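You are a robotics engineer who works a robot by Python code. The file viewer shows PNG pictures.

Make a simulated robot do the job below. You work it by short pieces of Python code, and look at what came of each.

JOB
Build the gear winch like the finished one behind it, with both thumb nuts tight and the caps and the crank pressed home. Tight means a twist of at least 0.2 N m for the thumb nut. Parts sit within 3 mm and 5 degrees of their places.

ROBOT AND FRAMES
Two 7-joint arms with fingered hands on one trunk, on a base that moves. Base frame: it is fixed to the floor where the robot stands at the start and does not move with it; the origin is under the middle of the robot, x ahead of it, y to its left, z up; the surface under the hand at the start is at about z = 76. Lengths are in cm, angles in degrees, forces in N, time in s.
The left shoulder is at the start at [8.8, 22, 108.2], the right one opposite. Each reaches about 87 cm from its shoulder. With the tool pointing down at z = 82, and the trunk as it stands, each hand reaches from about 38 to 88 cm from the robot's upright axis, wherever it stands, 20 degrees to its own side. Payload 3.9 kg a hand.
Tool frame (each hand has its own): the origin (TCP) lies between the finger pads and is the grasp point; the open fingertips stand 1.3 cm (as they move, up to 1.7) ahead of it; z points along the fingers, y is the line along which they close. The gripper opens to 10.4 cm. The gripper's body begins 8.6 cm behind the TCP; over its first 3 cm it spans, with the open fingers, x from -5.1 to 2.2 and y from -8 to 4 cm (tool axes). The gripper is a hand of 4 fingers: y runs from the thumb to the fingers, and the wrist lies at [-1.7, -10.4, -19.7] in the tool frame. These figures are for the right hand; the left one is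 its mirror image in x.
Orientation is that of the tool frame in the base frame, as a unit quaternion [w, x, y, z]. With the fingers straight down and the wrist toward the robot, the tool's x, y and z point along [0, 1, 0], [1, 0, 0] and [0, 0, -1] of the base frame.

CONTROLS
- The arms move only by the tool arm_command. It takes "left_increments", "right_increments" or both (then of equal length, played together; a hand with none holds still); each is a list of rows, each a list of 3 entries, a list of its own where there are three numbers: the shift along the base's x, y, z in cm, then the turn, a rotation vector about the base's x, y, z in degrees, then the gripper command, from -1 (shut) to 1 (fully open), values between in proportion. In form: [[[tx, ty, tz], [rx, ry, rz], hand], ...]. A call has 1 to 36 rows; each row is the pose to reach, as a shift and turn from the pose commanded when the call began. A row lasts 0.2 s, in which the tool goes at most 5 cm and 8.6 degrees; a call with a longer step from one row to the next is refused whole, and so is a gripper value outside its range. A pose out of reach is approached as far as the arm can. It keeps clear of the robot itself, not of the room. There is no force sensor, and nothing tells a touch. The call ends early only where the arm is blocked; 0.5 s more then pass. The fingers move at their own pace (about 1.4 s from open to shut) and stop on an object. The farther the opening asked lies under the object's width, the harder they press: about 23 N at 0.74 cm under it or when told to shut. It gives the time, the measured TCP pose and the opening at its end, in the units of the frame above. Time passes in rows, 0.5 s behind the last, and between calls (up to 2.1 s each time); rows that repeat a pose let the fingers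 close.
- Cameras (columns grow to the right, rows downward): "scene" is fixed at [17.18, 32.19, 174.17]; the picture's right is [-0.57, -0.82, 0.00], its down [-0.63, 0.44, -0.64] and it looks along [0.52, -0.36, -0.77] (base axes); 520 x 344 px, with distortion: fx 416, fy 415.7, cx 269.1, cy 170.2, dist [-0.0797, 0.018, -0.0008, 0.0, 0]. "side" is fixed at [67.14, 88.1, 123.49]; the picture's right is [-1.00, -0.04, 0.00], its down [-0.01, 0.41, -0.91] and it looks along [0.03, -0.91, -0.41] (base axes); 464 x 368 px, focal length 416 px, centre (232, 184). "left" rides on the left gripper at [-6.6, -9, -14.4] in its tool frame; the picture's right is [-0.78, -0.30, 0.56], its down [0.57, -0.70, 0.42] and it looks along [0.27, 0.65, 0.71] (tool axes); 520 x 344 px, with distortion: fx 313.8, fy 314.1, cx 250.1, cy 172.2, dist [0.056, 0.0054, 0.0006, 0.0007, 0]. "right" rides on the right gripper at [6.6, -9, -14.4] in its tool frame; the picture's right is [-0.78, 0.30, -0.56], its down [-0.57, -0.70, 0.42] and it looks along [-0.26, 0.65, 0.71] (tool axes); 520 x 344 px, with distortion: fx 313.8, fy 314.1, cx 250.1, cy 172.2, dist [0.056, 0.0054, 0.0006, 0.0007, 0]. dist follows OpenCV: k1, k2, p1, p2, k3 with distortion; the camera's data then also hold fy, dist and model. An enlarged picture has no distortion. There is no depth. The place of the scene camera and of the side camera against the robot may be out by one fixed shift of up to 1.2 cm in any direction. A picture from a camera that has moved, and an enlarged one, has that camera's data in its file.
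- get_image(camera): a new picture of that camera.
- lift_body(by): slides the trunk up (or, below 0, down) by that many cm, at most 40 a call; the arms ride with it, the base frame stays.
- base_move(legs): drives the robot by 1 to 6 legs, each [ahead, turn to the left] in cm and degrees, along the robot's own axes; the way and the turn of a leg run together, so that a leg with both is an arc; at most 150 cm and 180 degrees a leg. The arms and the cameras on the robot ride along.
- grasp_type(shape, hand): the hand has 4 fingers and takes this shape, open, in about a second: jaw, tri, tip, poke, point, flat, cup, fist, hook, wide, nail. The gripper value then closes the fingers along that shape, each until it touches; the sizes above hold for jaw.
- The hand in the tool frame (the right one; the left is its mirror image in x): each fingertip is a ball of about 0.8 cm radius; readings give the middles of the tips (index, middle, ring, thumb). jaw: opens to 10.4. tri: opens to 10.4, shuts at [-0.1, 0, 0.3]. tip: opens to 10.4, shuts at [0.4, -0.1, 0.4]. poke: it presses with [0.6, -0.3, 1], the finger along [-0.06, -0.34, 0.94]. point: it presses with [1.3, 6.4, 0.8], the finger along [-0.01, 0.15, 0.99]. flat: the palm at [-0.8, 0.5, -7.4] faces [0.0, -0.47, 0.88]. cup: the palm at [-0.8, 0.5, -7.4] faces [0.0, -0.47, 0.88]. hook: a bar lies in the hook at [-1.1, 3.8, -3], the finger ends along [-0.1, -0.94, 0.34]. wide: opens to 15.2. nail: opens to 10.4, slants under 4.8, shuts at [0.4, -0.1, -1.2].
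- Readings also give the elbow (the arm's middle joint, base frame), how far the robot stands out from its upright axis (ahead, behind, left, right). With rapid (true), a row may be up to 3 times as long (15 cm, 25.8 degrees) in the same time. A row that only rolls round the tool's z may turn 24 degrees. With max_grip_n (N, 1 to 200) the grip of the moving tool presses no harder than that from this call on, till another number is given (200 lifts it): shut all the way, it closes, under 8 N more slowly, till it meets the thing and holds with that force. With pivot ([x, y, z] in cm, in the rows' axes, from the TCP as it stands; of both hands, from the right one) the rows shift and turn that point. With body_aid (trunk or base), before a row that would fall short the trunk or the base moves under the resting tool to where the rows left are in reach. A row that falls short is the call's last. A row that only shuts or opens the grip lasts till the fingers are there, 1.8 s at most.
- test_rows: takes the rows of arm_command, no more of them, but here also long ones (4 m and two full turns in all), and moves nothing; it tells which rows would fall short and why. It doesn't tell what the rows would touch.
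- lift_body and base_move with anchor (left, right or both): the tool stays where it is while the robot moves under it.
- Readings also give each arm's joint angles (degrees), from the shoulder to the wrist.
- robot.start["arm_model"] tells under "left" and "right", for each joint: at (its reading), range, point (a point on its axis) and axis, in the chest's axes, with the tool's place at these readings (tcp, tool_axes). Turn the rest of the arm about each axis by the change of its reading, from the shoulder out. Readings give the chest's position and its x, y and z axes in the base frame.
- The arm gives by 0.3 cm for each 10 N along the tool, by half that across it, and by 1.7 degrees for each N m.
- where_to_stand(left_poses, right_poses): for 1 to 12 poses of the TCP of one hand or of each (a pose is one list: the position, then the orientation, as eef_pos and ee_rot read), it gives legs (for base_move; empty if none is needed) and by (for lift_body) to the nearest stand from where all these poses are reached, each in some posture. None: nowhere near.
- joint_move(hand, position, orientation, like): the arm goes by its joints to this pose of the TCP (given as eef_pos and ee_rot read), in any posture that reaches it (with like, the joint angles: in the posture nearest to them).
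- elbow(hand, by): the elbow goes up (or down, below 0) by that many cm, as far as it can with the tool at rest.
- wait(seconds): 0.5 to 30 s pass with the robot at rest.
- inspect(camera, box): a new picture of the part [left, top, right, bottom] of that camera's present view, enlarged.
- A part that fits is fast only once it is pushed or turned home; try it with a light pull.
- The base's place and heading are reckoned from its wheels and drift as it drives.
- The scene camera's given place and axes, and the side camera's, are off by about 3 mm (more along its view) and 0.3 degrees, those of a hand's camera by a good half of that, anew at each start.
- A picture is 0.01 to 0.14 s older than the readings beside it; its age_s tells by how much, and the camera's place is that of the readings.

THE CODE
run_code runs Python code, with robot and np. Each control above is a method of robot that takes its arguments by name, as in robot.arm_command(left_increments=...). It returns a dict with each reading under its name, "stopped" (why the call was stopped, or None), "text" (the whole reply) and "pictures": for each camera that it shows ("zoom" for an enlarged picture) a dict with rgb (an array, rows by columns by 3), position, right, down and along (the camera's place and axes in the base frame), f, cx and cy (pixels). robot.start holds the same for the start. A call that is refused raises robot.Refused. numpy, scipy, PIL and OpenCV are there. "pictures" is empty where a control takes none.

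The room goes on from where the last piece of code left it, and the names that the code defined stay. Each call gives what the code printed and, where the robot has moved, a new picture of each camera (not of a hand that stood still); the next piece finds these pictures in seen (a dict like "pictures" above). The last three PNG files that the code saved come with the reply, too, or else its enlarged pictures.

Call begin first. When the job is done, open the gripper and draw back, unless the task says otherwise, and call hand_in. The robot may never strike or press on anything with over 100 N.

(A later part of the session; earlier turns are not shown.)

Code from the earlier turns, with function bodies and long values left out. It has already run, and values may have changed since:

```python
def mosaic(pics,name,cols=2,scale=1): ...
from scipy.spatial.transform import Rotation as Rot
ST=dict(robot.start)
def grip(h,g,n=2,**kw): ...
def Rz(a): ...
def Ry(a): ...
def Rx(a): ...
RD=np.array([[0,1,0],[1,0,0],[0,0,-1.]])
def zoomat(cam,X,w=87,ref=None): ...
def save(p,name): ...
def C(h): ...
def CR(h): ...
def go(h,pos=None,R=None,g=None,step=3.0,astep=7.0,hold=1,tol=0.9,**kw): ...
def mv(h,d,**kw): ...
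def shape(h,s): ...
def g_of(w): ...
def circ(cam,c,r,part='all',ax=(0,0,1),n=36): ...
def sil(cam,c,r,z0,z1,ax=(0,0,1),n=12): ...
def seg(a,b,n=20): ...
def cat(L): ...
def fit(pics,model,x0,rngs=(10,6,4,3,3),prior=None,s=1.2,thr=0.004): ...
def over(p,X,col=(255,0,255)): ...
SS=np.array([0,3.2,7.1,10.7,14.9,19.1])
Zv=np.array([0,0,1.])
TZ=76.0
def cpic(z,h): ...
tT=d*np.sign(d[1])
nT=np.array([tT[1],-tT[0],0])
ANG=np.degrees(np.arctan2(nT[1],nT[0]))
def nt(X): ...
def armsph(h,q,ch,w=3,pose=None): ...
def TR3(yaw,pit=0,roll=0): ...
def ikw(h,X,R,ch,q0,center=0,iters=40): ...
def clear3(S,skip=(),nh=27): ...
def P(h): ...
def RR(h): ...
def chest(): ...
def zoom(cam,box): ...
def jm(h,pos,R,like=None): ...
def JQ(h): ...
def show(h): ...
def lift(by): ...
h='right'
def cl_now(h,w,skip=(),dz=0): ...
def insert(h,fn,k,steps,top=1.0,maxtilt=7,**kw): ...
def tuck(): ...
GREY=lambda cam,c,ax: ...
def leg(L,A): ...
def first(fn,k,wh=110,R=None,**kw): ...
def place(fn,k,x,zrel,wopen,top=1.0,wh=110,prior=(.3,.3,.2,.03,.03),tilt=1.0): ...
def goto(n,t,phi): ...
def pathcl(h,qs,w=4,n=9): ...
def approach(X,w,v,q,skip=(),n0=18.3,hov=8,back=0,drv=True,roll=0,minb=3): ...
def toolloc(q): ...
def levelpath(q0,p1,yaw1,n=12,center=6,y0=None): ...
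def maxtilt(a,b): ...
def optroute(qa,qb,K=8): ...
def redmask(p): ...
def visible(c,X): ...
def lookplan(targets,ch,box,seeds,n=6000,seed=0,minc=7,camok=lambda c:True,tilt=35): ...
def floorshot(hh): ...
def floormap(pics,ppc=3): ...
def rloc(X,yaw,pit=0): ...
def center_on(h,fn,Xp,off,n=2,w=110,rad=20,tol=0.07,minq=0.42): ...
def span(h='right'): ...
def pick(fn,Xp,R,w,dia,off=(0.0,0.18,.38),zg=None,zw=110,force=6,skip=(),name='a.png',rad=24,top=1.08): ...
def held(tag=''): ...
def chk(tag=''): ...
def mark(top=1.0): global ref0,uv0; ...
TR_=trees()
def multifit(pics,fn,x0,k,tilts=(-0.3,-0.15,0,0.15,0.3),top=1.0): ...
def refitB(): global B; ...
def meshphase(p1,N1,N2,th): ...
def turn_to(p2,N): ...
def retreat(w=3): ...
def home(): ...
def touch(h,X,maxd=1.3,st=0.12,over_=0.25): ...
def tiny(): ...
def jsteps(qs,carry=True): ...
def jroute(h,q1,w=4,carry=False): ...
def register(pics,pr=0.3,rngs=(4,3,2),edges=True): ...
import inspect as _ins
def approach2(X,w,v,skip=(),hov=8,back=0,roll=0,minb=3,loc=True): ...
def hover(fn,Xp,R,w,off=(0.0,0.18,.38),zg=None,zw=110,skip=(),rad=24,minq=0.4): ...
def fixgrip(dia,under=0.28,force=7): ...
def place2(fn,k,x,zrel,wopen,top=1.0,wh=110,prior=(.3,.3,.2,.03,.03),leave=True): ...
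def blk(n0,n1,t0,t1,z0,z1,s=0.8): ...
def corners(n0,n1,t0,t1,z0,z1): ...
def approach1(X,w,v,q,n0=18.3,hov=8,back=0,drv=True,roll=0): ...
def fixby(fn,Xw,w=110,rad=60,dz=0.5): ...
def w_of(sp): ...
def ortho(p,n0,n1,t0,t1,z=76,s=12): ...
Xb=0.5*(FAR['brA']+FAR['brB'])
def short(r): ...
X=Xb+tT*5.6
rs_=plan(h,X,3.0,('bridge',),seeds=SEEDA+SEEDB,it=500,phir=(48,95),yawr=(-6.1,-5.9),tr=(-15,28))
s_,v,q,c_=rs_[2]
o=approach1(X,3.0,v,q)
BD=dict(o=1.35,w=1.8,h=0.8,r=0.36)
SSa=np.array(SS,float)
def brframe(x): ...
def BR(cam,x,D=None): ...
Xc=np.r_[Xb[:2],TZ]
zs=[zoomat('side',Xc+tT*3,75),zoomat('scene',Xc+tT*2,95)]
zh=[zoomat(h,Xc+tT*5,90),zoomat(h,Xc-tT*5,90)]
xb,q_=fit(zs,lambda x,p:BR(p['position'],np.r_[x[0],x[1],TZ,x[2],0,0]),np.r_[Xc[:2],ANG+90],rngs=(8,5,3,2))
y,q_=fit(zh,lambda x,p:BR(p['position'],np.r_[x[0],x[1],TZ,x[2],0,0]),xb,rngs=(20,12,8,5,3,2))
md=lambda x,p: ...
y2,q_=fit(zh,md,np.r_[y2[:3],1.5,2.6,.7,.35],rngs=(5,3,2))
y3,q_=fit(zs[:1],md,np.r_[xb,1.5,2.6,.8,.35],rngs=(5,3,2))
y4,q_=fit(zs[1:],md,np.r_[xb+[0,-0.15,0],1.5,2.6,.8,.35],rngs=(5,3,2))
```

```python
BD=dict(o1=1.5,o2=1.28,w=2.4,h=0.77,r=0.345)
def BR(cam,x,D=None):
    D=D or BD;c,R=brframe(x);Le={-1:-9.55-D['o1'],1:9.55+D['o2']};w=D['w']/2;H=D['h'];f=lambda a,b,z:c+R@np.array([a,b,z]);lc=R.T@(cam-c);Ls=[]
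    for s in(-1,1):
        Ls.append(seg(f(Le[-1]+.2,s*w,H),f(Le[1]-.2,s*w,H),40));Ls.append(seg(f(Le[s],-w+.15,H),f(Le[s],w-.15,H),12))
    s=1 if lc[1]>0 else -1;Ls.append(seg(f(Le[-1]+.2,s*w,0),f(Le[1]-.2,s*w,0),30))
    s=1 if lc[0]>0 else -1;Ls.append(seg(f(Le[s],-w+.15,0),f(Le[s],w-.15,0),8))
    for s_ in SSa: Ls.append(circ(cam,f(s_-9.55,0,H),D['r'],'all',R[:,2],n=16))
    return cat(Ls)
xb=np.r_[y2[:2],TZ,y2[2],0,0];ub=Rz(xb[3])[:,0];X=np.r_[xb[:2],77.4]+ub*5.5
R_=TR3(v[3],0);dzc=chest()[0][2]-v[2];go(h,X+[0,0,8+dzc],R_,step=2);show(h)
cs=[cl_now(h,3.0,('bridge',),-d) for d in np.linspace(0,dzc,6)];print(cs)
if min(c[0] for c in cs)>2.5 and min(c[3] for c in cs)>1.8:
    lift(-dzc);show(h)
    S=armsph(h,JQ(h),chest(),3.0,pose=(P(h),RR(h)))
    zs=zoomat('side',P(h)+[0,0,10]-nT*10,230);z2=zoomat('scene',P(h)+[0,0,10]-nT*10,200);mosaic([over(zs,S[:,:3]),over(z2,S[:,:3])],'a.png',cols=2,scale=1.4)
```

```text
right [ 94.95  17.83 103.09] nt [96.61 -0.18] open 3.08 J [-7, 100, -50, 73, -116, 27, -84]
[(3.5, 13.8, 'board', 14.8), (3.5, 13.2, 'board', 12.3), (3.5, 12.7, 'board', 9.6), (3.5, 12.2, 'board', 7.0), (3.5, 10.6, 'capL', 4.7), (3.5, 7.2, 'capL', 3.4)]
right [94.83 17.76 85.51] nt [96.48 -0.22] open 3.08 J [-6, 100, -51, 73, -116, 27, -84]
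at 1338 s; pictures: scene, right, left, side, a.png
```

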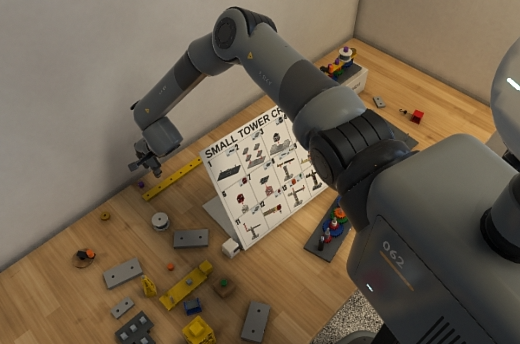

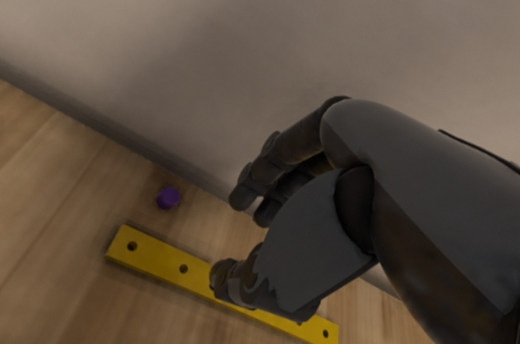

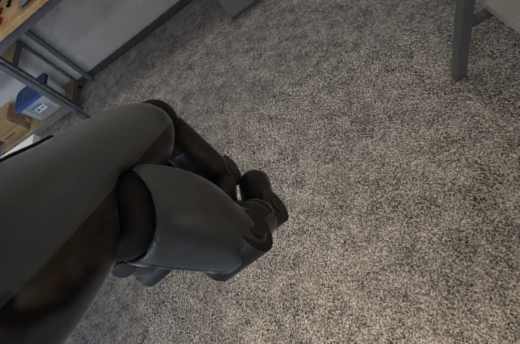

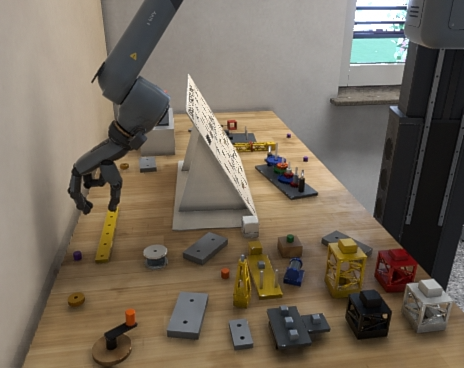

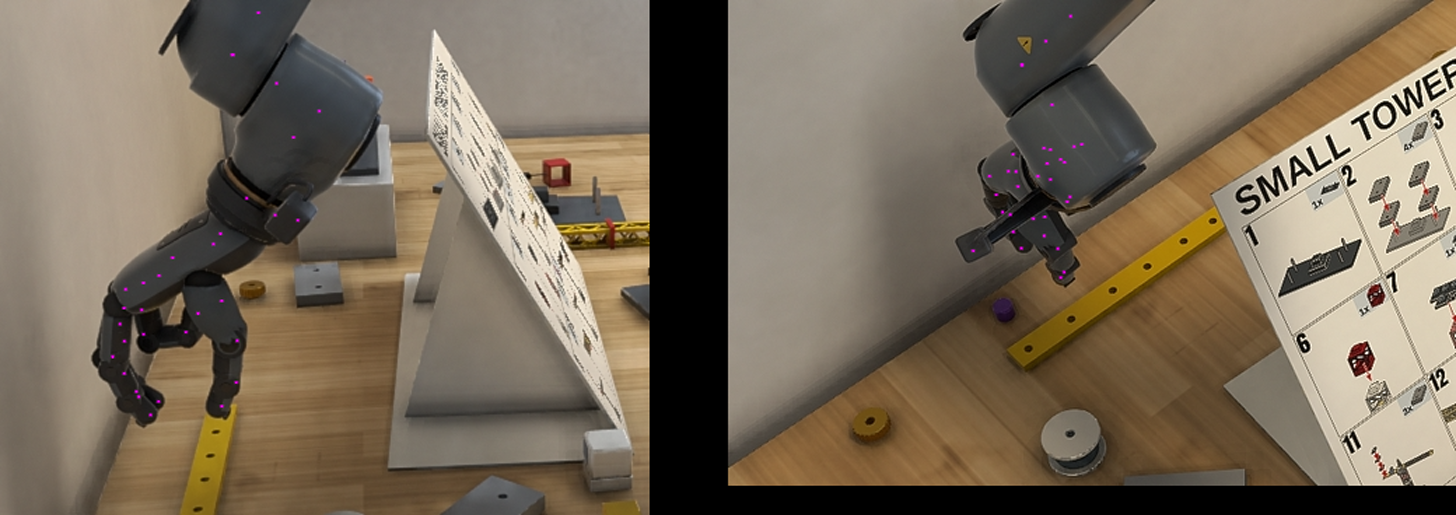

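```python
for off in (5.5,4,3,2,0):
  for yw in (-6,0):
    Xg=np.r_[xb[:2],77.3]+ub*off;qq,e=ikw(h,Xg,TR3(yw),chest(),JQ(h));S=armsph(h,qq,chest(),3.4);d=TR_['board'].query(S[:,:3])[0]-S[:,3]
    print(off,yw,qq.round(0),round(e,2),clear3(S,('bridge',)),np.round(d[22:][[2,18,19,20,21,22,26,27]],1))
tiny()
```

```text
5.5 -6 [  -2.   83.  -51.   58. -124.   26.  -87.] 0.0 (3.3, 1.5, 'capL', 2.5) [4.  6.5 4.8 3.7 3.6 4.6 4.8 2.5]
5.5 0 [  -2.   84.  -52.   58. -124.   21.  -91.] 0.01 (3.2, 1.3, 'capL', 2.0) [3.7 6.7 5.  3.9 3.7 4.6 4.5 2. ]
4 -6 [  -3.   84.  -52.   58. -124.   24.  -86.] 0.0 (3.3, 2.7, 'capL', 1.8) [3.4 6.8 5.  3.9 3.7 4.5 4.3 1.8]
4 0 [  -4.   84.  -53.   58. -124.   19.  -90.] 0.01 (3.2, 2.5, 'capL', 1.6) [3.3 7.  5.2 4.1 3.9 4.6 4.2 1.6]
3 -6 [  -4.   84.  -52.   59. -124.   23.  -85.] 0.0 (3.3, 3.7, 'capL', 1.5) [3.2 6.9 5.2 4.  3.8 4.5 4.1 1.5]
3 0 [  -5.   85.  -53.   58. -124.   18.  -89.] 0.01 (3.2, 3.4, 'capL', 1.4) [3.2 7.1 5.3 4.2 3.9 4.7 4.1 1.4]
2 -6 [  -5.   85.  -53.   59. -124.   22.  -85.] 0.0 (3.3, 4.6, 'capL', 1.3) [3.1 7.1 5.3 4.1 3.9 4.6 4.  1.3]
2 0 [  -5.   85.  -54.   58. -124.   17.  -88.] 0.01 (3.2, 4.3, 'capL', 1.5) [3.2 7.3 5.4 4.3 4.  4.7 4.2 1.5]
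0 -6 [  -7.   86.  -54.   59. -124.   19.  -83.] 0.0 (3.3, 6.5, 'capL', 1.4) [3.2 7.4 5.5 4.3 4.  4.7 4.1 1.4]
0 0 [  -7.   86.  -55.   59. -124.   14.  -87.] 0.01 (3.2, 6.2, 'capL', 1.6) [3.3 7.5 5.6 4.4 4.1 4.8 4.3 1.6]
at 1338 s; pictures: t.png
```

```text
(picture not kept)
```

```python
R_=TR3(-3.0);Xg=np.r_[xb[:2],77.4]+ub*0.2
go(h,Xg+[0,0,8],R_,g=g_of(3.7),step=1.5);show(h);ims=[zoomat('side',P(h)+[0,0,10]-nT*10,230)]
go(h,Xg+[0,0,3.5],R_,step=1.5,hold=2);show(h);ims.append(zoomat('side',P(h)+[0,0,14]-nT*10,230))
zh=[zoom(h,[40,150,300,322]),zoomat(h,xb[:3]+ub*6,120)]
y,q_=fit(zh,lambda x,p:BR(p['position'],np.r_[x[0],x[1],TZ,x[2],0,0]),xb[[0,1,3]],rngs=(16,10,6,4,3,2));print(y-xb[[0,1,3]],q_)
mosaic(ims+[over(p,BR(p['position'],np.r_[y[:2],TZ,y[2],0,0])[0]) for p in zh],'a.png',cols=2,scale=1.3)
```

```text
right [96.01 12.67 85.34] nt [96.68 -5.44] open 3.59 J [-12, 103, -54, 74, -118, 17, -80]
right [96.04 12.71 80.9 ] nt [96.72 -5.41] open 3.59 J [-10, 94, -53, 67, -123, 18, -82]
[-0.14  0.04  0.05] [113, 53]
at 1340 s; pictures: scene, right, side, a.png
```

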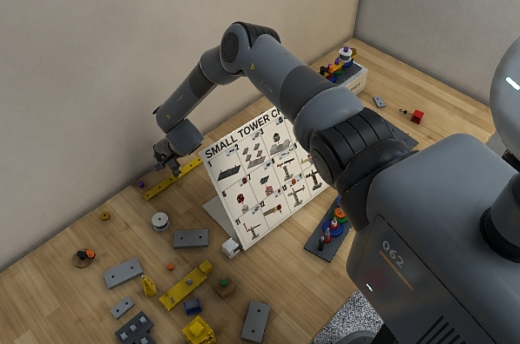

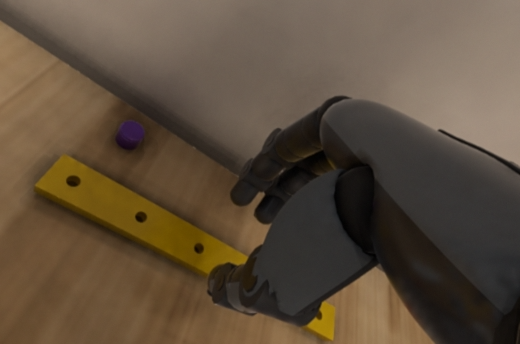

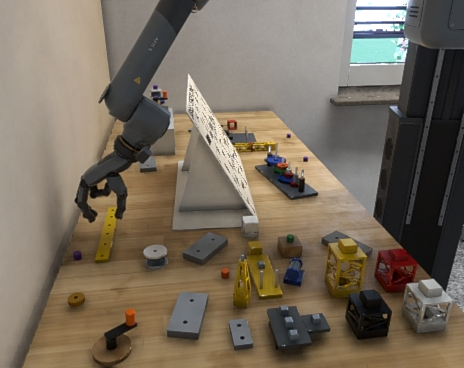

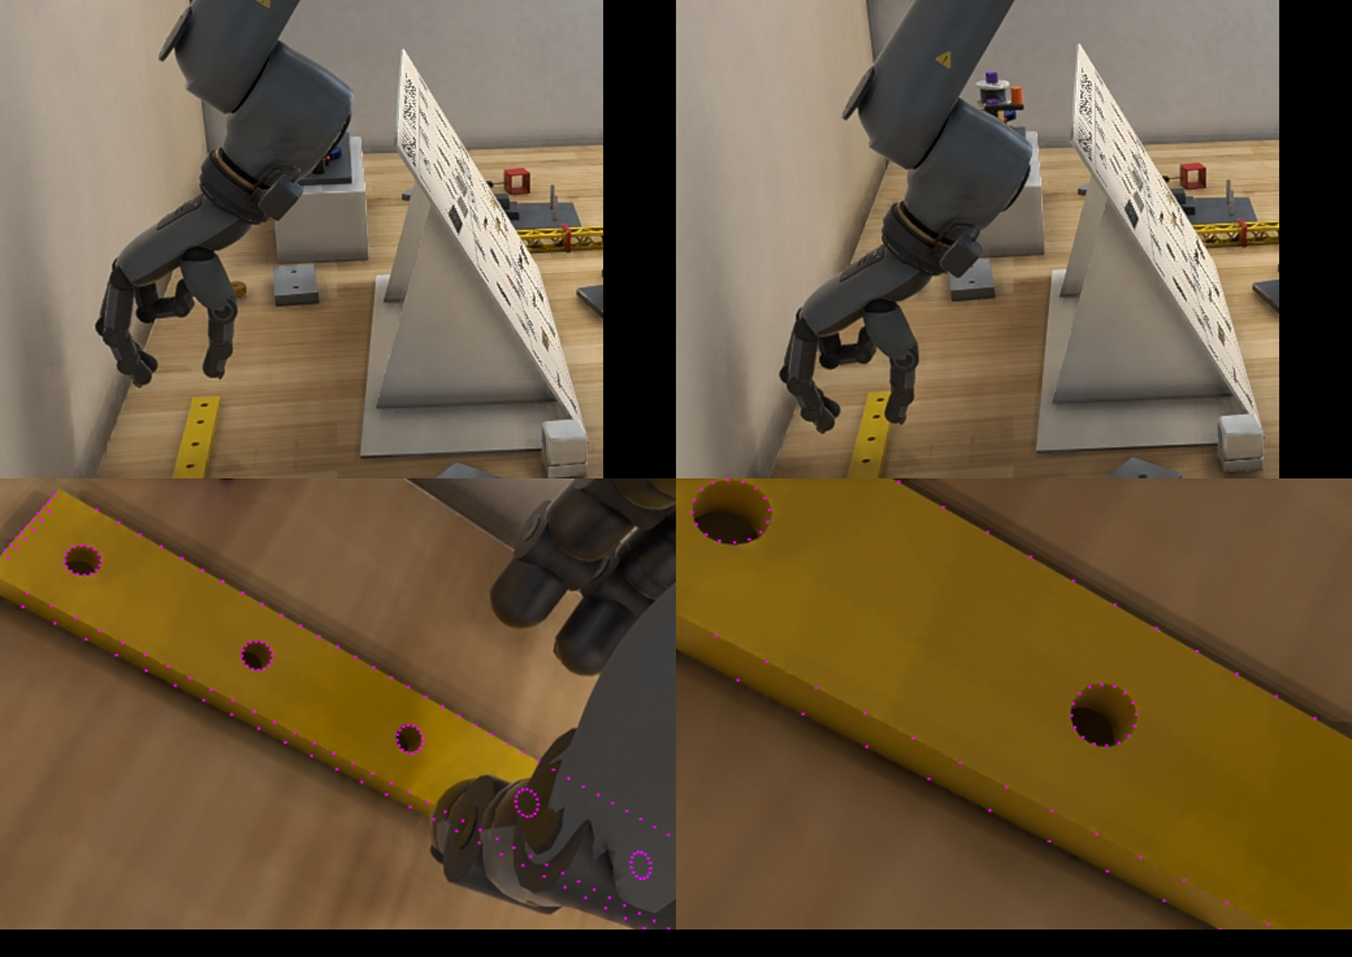

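```python
BD['h']=0.7;xb[[0,1,3]]=y;ub=Rz(xb[3])[:,0];Xg=np.r_[xb[:2],77.75]+ub*0.2-R_[:,1]*0.1
go(h,Xg,R_,step=0.8,hold=2);show(h)
Xh3=xb[:3]+ub*(10.7-9.55+0)+Zv*0.7
zc=touch(h,xb[:3]+ub*(14.9-9.55)+Zv*0.7,maxd=0.9,st=0.11);mv(h,[0,0,zc-0.08-C(h)[2]]);print(zc,P(h))
z0=zoom(h,[40,150,300,322])
grip(h,g_of(2.7),2,max_grip_n=10);print(span());grip(h,g_of(1.75),5,max_grip_n=10);print(span(),ST['right_opening'],ST['right_fingertips'])
z1=zoom(h,[40,150,300,322]);mosaic([z0,z1,zoomat('side',P(h),50)],'a.png',cols=3)
```

```text
right [95.68 12.73 77.59] nt [96.37 -5.32] open 3.59 J [-8, 87, -53, 61, -126, 18, -82]
 touch lag [-0.16 -0.05 -0.07  0.05  0.07  0.18] img [0.   0.15 0.14 0.2  0.22 0.31] read 77.41
77.50843573840741 [95.81 12.65 77.65]
4.31
2.83 1.78 [[0.8, 1.46, 0.3], [-1.1, 1.56, 0.38], [-3.02, -0.45, -6.19], [0.04, -1.32, 0.14]]
at 1348 s; pictures: scene, right, side, a.png
```

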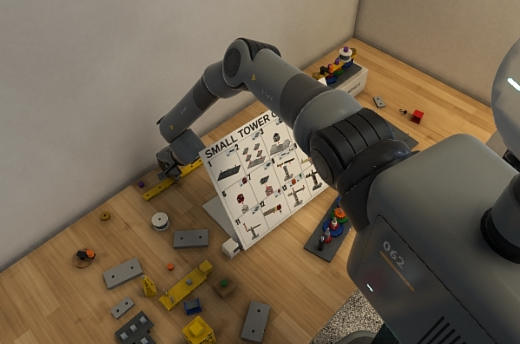

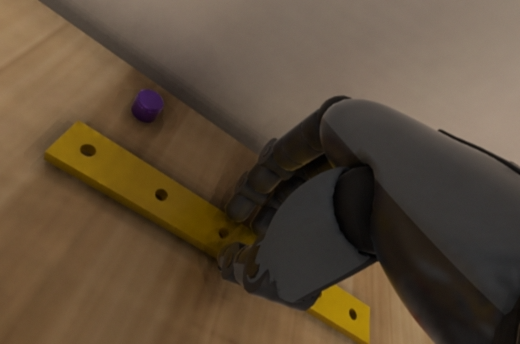

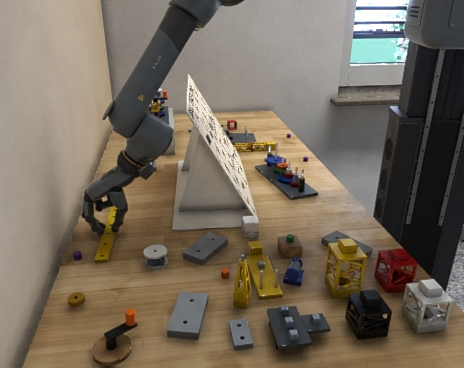

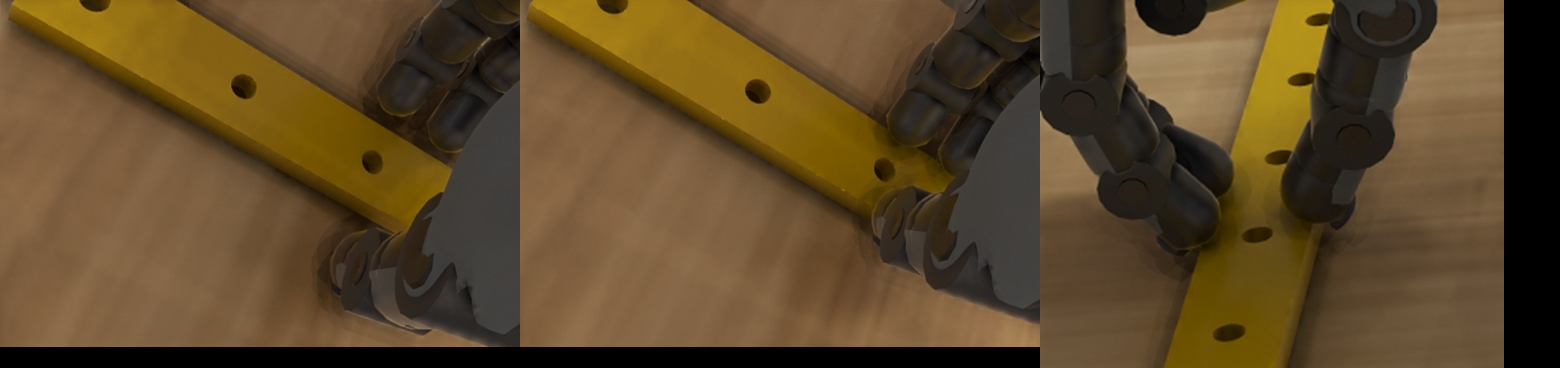

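```python
print(P(h),C(h),np.degrees(Rot.from_matrix(RR(h)@CR(h).T).as_rotvec()))
F=P(h)+np.array(ST['right_fingertips'])@RR(h).T;print([nt(f).round(2).tolist()+[round(f[2],2)] for f in F])
za=zoomat('side',P(h)-Zv*.5,30);zb=zoomat(h,P(h)-Zv*.5,100);zc_=zoomat('scene',P(h)-Zv*.5,45)
mosaic([za,zb,zc_],'a.png',cols=3)
```

```text
[95.75 12.71 77.67] [95.78 12.68 77.43] [ 0.12 -0.23 -0.11]
[[97.95, -4.63, np.float64(77.38)], [97.94, -6.53, np.float64(77.29)], [95.8, -8.35, np.float64(83.85)], [95.13, -5.24, np.float64(77.52)]]
at 1348 s; pictures: a.png
```

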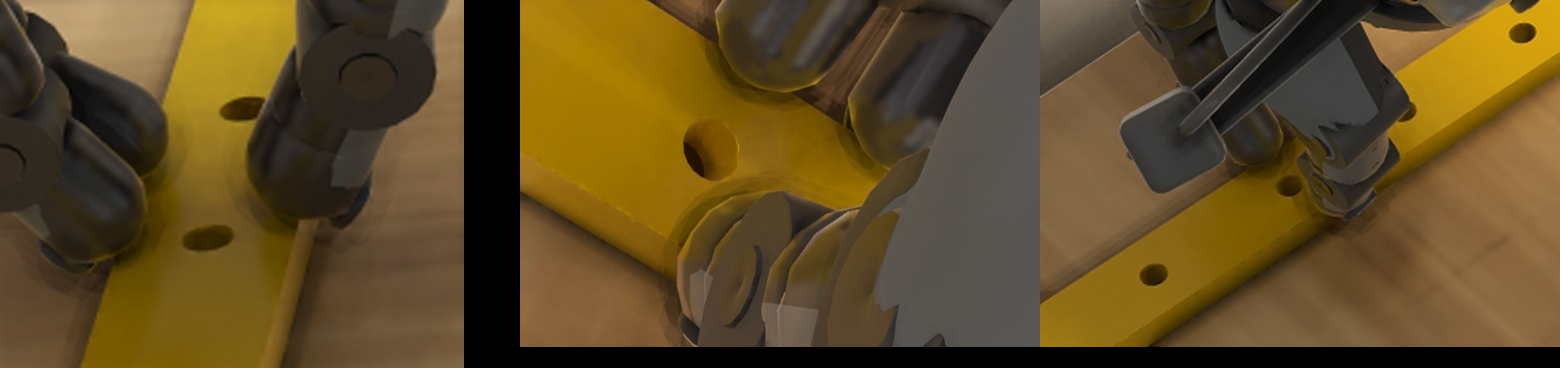

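```python
grip(h,g_of(3.5),4);print(P(h),span())
zh=[zoom(h,[40,110,300,282])]
y,q_=fit(zh,lambda x,p:BR(p['position'],np.r_[x[0],x[1],TZ,x[2],0,0]),xb[[0,1,3]],rngs=(16,10,6,4,3,2));print(y-xb[[0,1,3]],q_)
for i in range(4):
    mv(h,[0,0,-0.12],hold=2);print(C(h)[2],P(h)[2],ST['right_fingertips'])
za=zoomat('side',P(h)-Zv*.5,30)
grip(h,g_of(2.6),2,max_grip_n=6);print(span(),P(h));zb=zoomat('side',P(h)-Zv*.5,30)
grip(h,g_of(2.0),4,max_grip_n=6);print(span(),P(h),ST['right_opening'],ST['right_fingertips'])
mosaic([za,zb,zoomat('side',P(h)-Zv*.5,30)],'a.png',cols=3)
```

```text
[95.68 12.67 77.55] 5.21
[-0.15 -0.05 -1.77] [115]
77.30843573840741 77.37 [[0.91, 2.52, 0.4], [-1.02, 2.69, 0.44], [-2.98, -0.7, -5.41], [-0.08, -2.61, 0.36]]
77.1884357384074 77.18 [[0.91, 2.52, 0.4], [-1.07, 2.51, 0.41], [-2.98, -0.7, -5.41], [-0.08, -2.61, 0.36]]
77.0684357384074 77.23 [[0.91, 2.52, 0.4], [-1.07, 2.51, 0.41], [-2.98, -0.7, -5.41], [-0.08, -2.61, 0.36]]
76.9484357384074 77.16 [[0.91, 2.52, 0.4], [-1.07, 2.51, 0.41], [-2.98, -0.7, -5.41], [0.06, -2.58, 0.26]]
3.83 [95.69 12.7  77.19]
3.59 [95.74 12.73 77.2 ] 2.29 [[0.78, 1.83, 0.29], [-1.14, 1.8, 0.3], [-3.04, -0.51, -6.4], [0.01, -1.78, 0.17]]
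at 1354 s; pictures: scene, right, side, a.png
```

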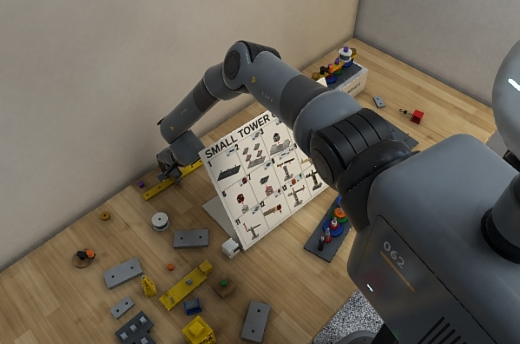

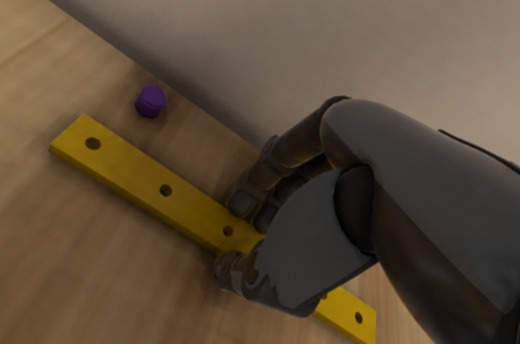

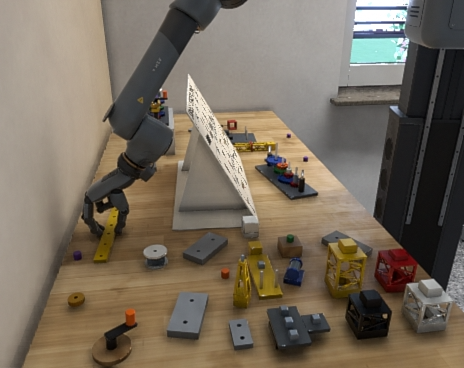

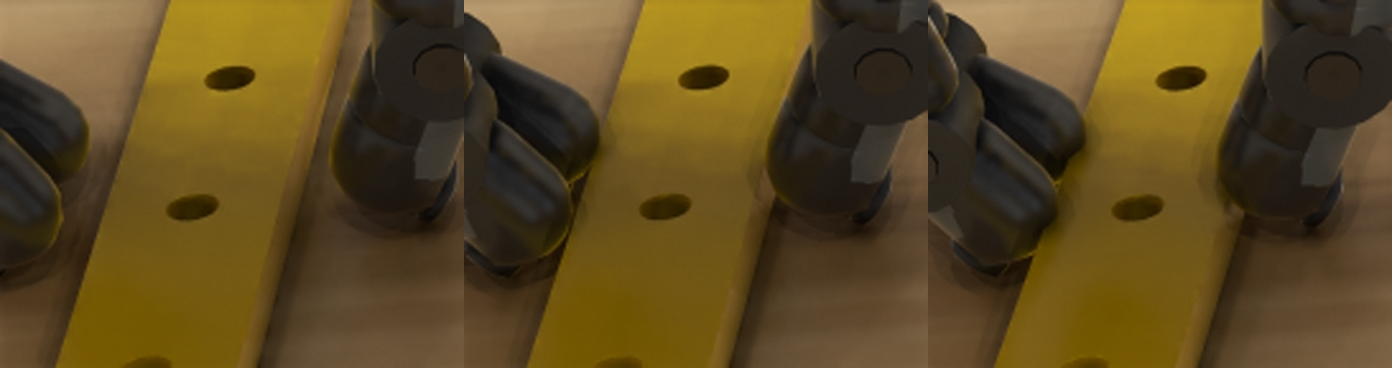

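```python
mv(h,[0,0,0.6],step=0.15,hold=1);print(span(),P(h));za=zoomat('side',P(h)-Zv*.5,30)
mv(h,[0,0,1.7],step=0.5,hold=3);print(span(),P(h),ST['right_opening'],ST['right_fingertips'])
mosaic([za,zoomat('side',P(h)-Zv*.5,30),zoomat('side',P(h)-Zv*.5,90),zoomat('scene',P(h),100)],'a.png',cols=2)
```

```text
3.07 [95.85 12.54 77.75]
3.69 [95.85 12.78 79.28] 2.22 [[0.76, 1.81, 0.25], [-1.04, 1.73, 0.37], [-2.98, -0.62, -5.4], [0.04, -1.92, 0.28]]
at 1357 s; pictures: scene, right, side, a.png
```

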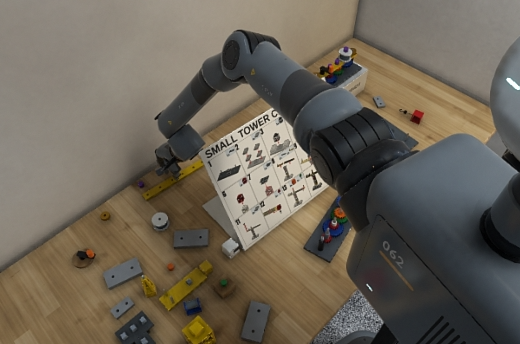

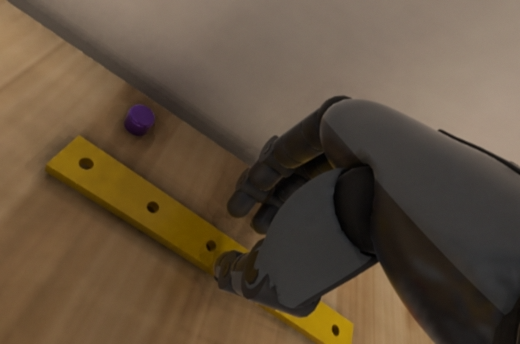

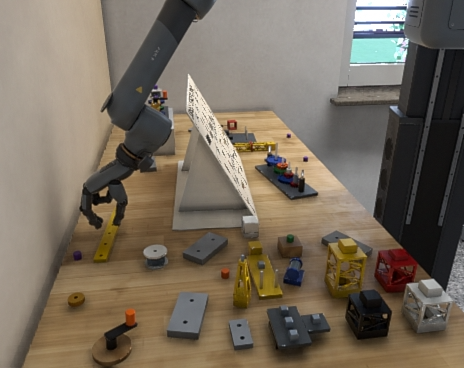

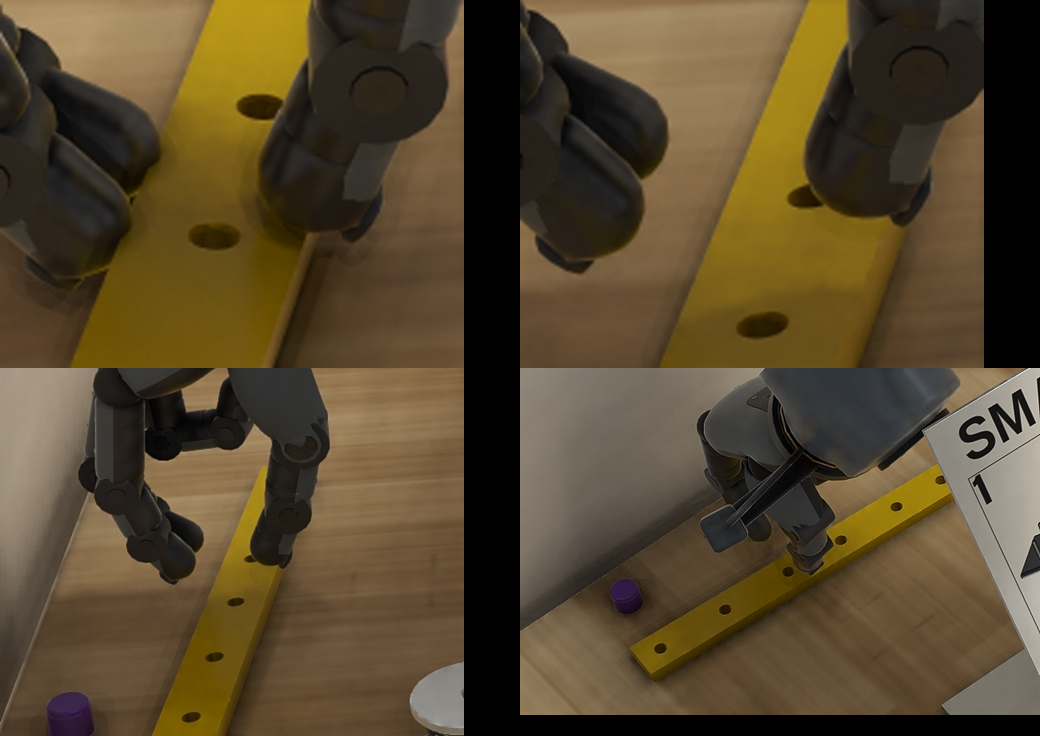

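```python
mv(h,np.array([0,0,2.5])-nT*0.3,step=1.0)
shape(h,'nail');ims=[]
for w_ in (4.4,3.4,2.4):
    grip(h,g_of(w_),6);print(w_,ST['right_opening'],ST['right_fingertips']);ims.append(zoomat('side',P(h)+Zv*1.5,60))
zh=[zoom(h,[40,140,300,312])]
y,q_=fit(zh,lambda x,p:BR(p['position'],np.r_[x[0],x[1],TZ,x[2],0,0]),xb[[0,1,3]]+[-0.2,0,-6],rngs=(22,16,10,6,4,3,2));print(y-xb[[0,1,3]],q_)
mosaic(ims+[over(zh[0],BR(zh[0]['position'],np.r_[y[:2],TZ,y[2],0,0])[0])],'a.png',cols=2,scale=1.3)
```

```text
4.4 4.27 [[0.97, 2.81, -1.13], [-1.15, -0.39, -4.65], [-2.98, -0.62, -5.4], [0.11, -3.1, -1.32]]
3.4 3.33 [[0.95, 2.34, -1.11], [-1.15, -0.39, -4.65], [-2.98, -0.62, -5.4], [0.09, -2.6, -1.26]]
2.4 2.5 [[0.81, 1.89, -1.15], [-1.15, -0.39, -4.65], [-2.98, -0.62, -5.4], [0.14, -2.13, -1.28]]
[-0.33 -0.19 -4.79] [128]
at 1366 s; pictures: scene, right, side, a.png
```

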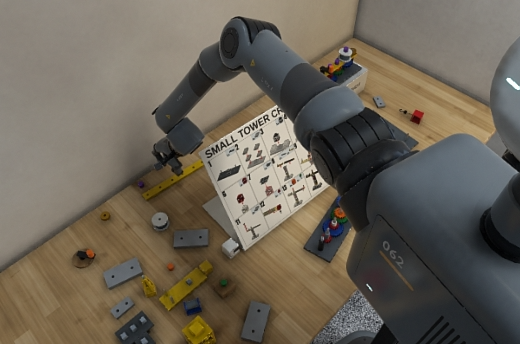

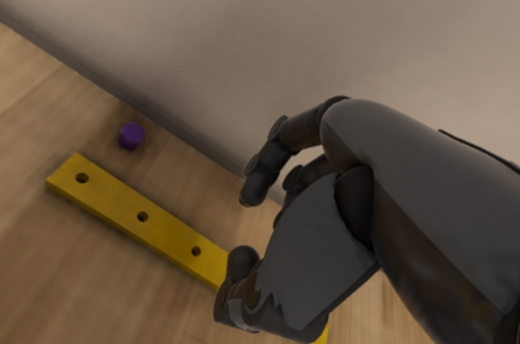

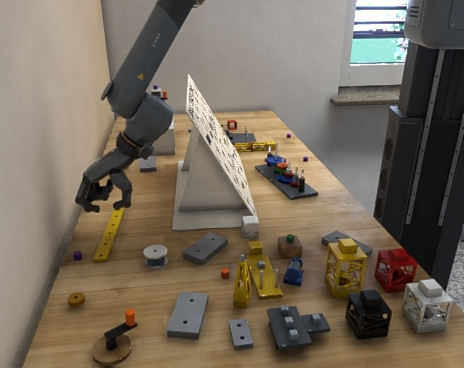

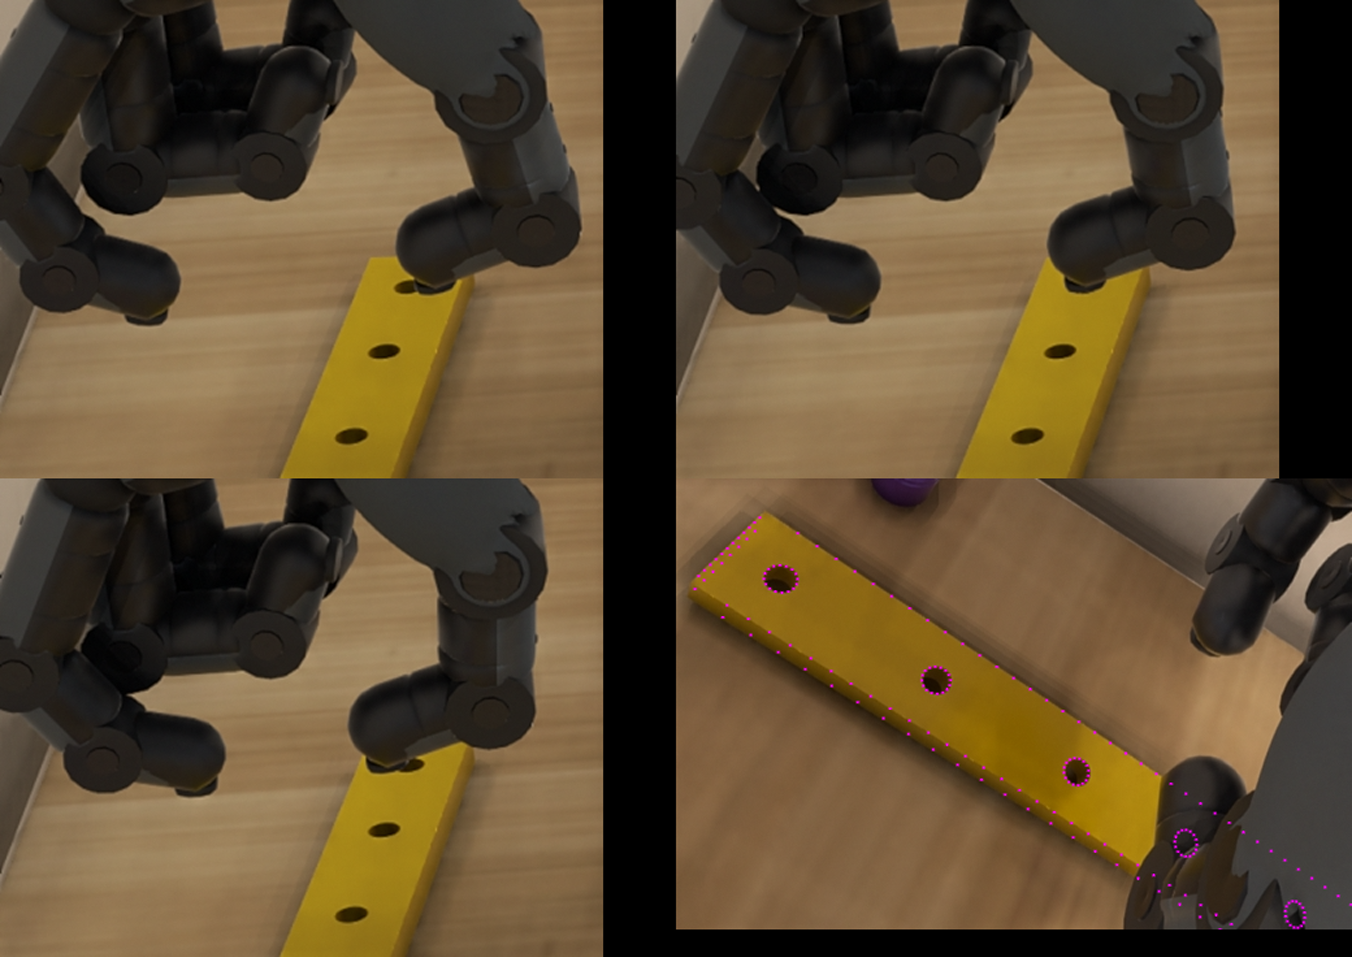

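```python
xb[[0,1,3]]=y;ub=Rz(xb[3])[:,0]
R_=Rz(xb[3]-90-9.5)@RD;offn=np.array([0.5,-0.12,0])
Xg=np.r_[xb[:2],0]-ub*0.1-R_@offn
go(h,np.r_[Xg[:2],78.5],R_,g=g_of(3.5),step=1.0,hold=4);show(h);print(cl_now(h,6,('bridge',),-2.7))
zh=[zoom(h,[40,110,300,282])]
y,q_=fit(zh,lambda x,p:BR(p['position'],np.r_[x[0],x[1],TZ,x[2],0,0]),xb[[0,1,3]],rngs=(12,10,6,4,3,2));print(y-xb[[0,1,3]],q_)
xb[[0,1,3]]=y;Xg=np.r_[xb[:2],0]-ub*0.1-R_@offn
go(h,np.r_[Xg[:2],76.3],R_,step=0.7,hold=2);show(h);ims=[zoomat('side',np.r_[P(h)[:2],76.7],40)]
for i in range(6):
    mv(h,[0,0,-0.12],hold=1);print(round(C(h)[2],2),P(h)[2].round(2),ST['right_fingertips'][0],ST['right_fingertips'][3])
    if i>2 and P(h)[2]-C(h)[2]>0.17: break
ims+=[zoomat('side',np.r_[P(h)[:2],76.7],40),zoom(h,[120,160,340,305])];mosaic(ims,'a.png',cols=3)
```

```text
right [95.59 11.75 78.42] nt [96.11 -6.27] open 3.52 J [-8, 89, -52, 63, -123, 26, -76]
(3.5, 7.2, 'board', 0.6)
[-0.08 -0.03 -0.1 ] [114]
right [95.6  11.71 76.31] nt [96.11 -6.31] open 3.52 J [-7, 84, -52, 58, -124, 26, -77]
76.18 76.12 [0.95, 2.36, -1.24] [0.11, -2.56, -1.29]
76.06 76.05 [0.95, 2.36, -1.24] [0.11, -2.56, -1.29]
75.94 75.93 [0.95, 2.36, -1.24] [0.11, -2.56, -1.29]
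75.82 75.81 [0.95, 2.36, -1.24] [0.11, -2.56, -1.29]
75.7 75.7 [0.95, 2.36, -1.24] [0.11, -2.56, -1.29]
75.58 75.57 [0.95, 2.36, -1.24] [0.11, -2.56, -1.29]
at 1373 s; pictures: scene, right, side, a.png
```

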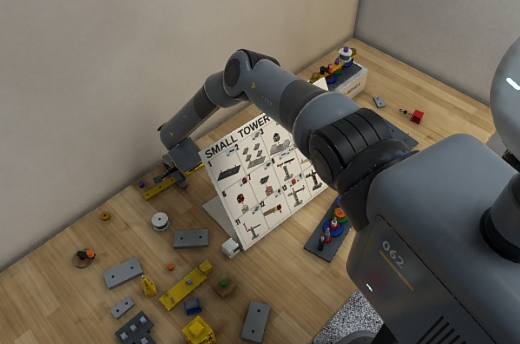

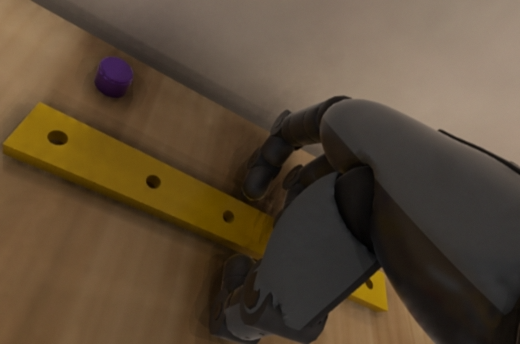

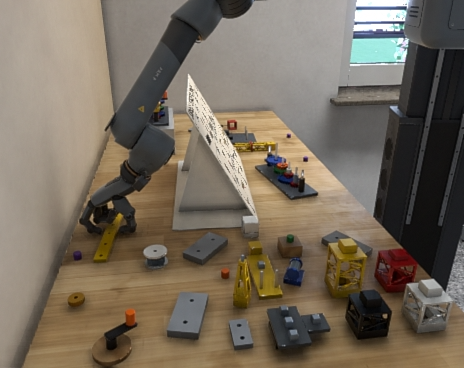

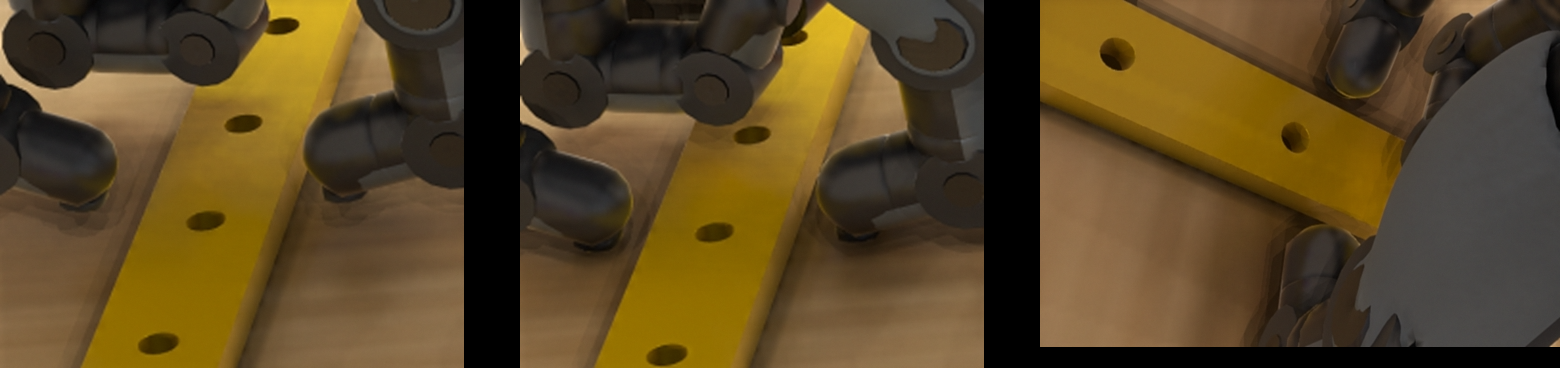

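```python
Xv=np.r_[P(h)[:2],76.7];ims=[]
for i in range(5):
    mv(h,[0,0,-0.1],hold=1);print(round(C(h)[2],2),P(h)[2].round(2),ST['right_fingertips'][0],ST['right_fingertips'][3])
    if P(h)[2]-C(h)[2]>0.17: break
ims.append(zoomat('side',Xv,40))
grip(h,-1,4,max_grip_n=5);print(P(h),ST['right_opening'],ST['right_fingertips'])
ims+=[zoomat('side',Xv,40),zoom(h,[120,160,340,305])];mosaic(ims,'a.png',cols=3)
```

```text
75.48 75.57 [0.95, 2.36, -1.24] [0.11, -2.56, -1.29]
75.38 75.56 [0.95, 2.36, -1.24] [0.12, -2.77, -1.32]
[95.59 11.87 75.52] 2.03 [[0.95, 1.57, -1.16], [-1.15, -0.39, -4.96], [-3.03, -0.74, -5.84], [0.12, -2.04, -1.37]]
at 1375 s; pictures: scene, right, side, a.png
```

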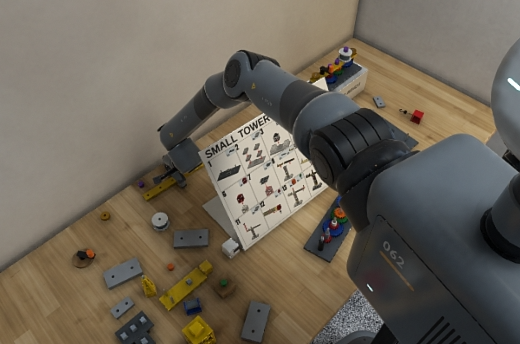

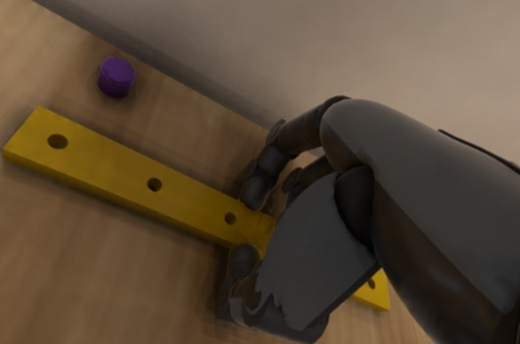

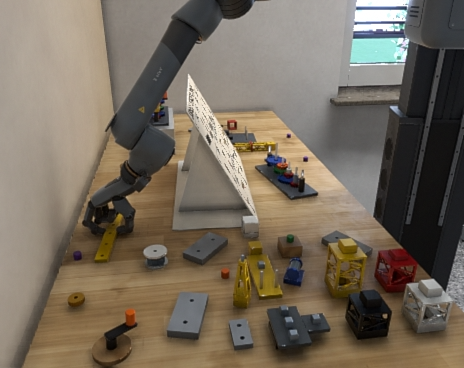

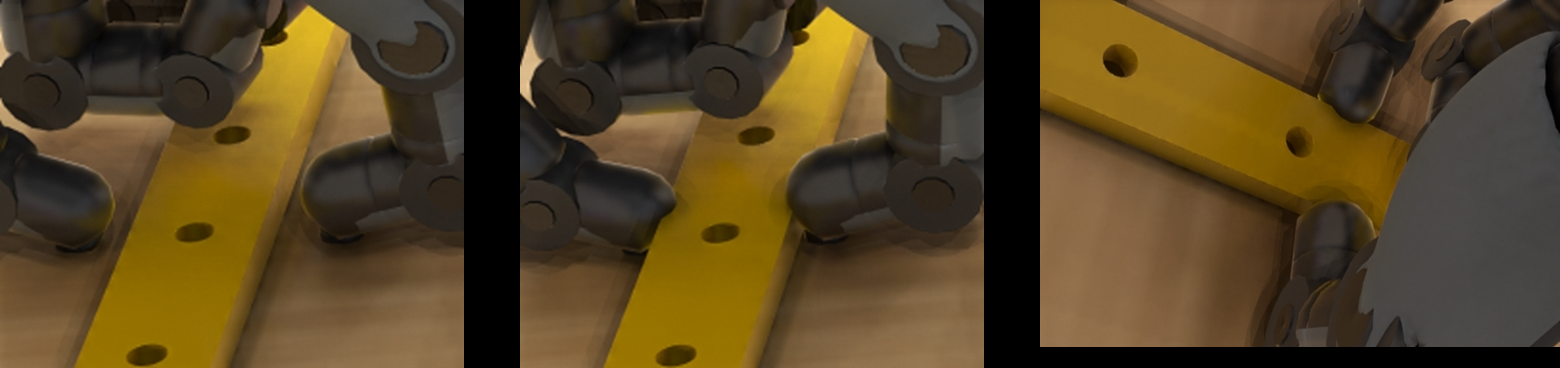

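```python
mv(h,[0,0,1.8],step=0.6,hold=3);print(P(h),ST['right_opening'],ST['right_fingertips'])
mosaic([zoomat('side',Xv+Zv*1.5,40),zoomat('side',Xv+Zv*1.5,100),zoom(h,[120,160,340,305]),zoomat('scene',P(h),100)],'a.png',cols=2)
```

```text
[95.51 11.57 77.16] 1.96 [[0.95, 1.57, -1.16], [-1.09, -0.25, -5.49], [-2.98, -0.56, -6.21], [0.0, -1.82, -1.28]]
at 1377 s; pictures: scene, right, side, a.png
```

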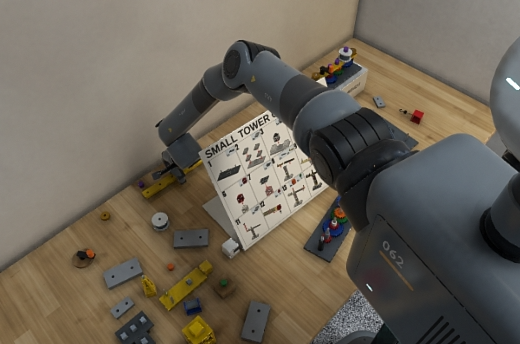

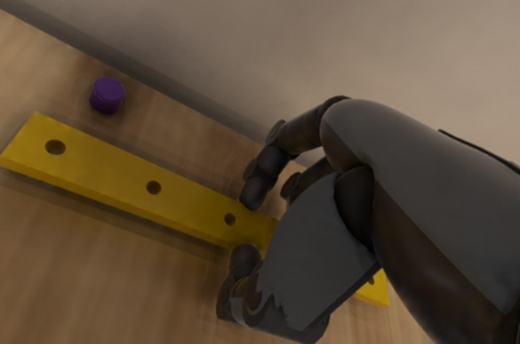

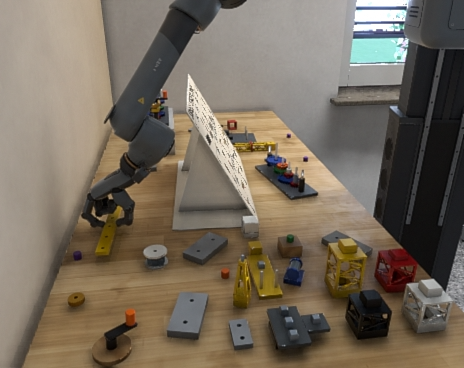

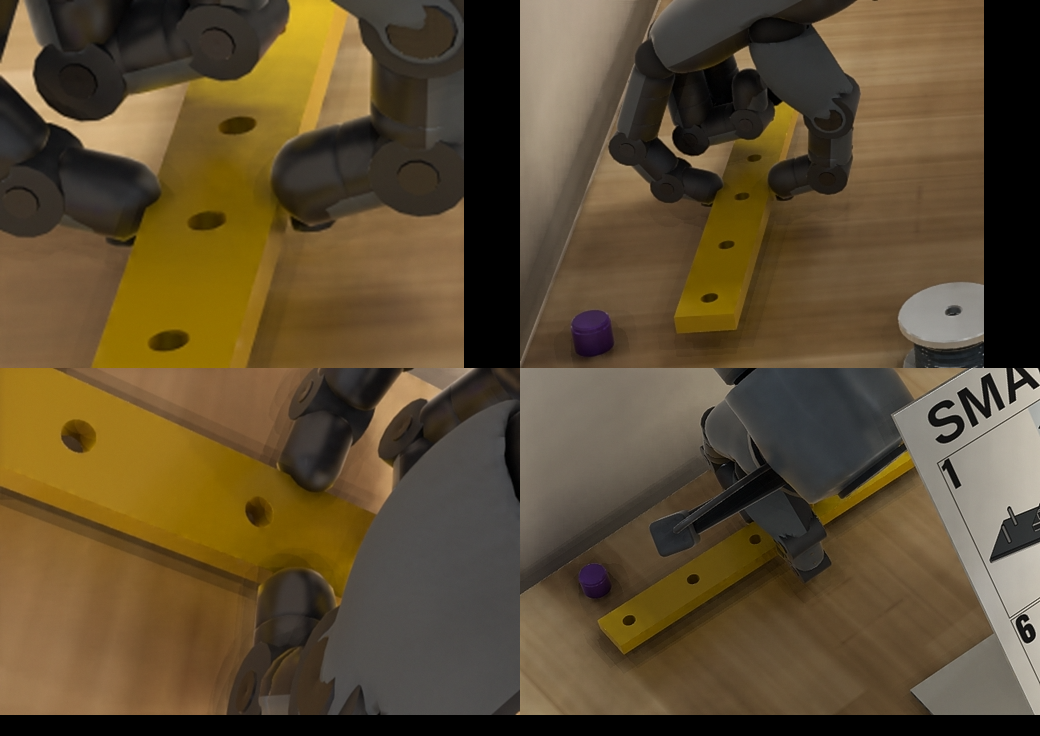

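```python
def brhand(x0=None,box=(20,100,320,298),rngs=(10,7,5,3,2),prior=(.3,.3,.3,3,3,3)):
    z=cpic(zoom(h,list(box)),h);x,q_=fit([z],lambda x,p:BR(p['position'],x),x0,rngs=rngs,prior=prior);return x,q_,z
x0=xb.copy();x0[2]+=C(h)[2]-75.56
x1,q_,z=brhand(x0,rngs=(16,10,7,5,3,2));print(x1-x0,q_);ims=[over(z,BR(z['position'],x1)[0])]
robot.wait(seconds=6);grip(h,-1,1)
x2,q_,z=brhand(x1);print(x2-x0,q_,ST['right_opening'],ST['right_fingertips'])
p0=C(h).copy();R0=CR(h).copy()
for d in (np.array([0,0,1.0])+tT*2.5,np.array([0,0,0.2])-tT*0.0):
    jm(h,p0+d,R0,JQ(h));print(ST['right_opening'],ST['right_fingertips'])
x0[2]+=C(h)[2]-p0[2];x0[:2]+=C(h)[:2]-p0[:2]
x3,q_,z=brhand(x2+np.r_[C(h)-p0,0,0,0]);print(x3-x0,q_);ims.append(over(z,BR(z['position'],x3)[0]))
mosaic(ims+[zoomat('side',Xv+Zv*1.7,40)],'a.png',cols=3)
```

```text
[ 0.06 -0.24  0.02  2.64  0.12  0.61] [93]
[ 0.02 -0.21 -0.03  1.48  0.24 -1.97] [99] 1.93 [[0.88, 1.53, -1.22], [-1.09, -0.25, -5.49], [-3.03, -0.5, -6.25], [0.18, -1.96, -1.27]]
1.92 [[0.93, 1.64, -1.21], [-1.09, -0.25, -5.49], [-3.03, -0.5, -6.25], [0.01, -2.03, -1.31]]
1.92 [[0.93, 1.64, -1.21], [-1.09, -0.25, -5.49], [-3.03, -0.5, -6.25], [0.01, -2.03, -1.31]]
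[ 0.03 -0.24  0.01  2.68  0.12 -0.25] [93]
at 1385 s; pictures: scene, side, a.png
```

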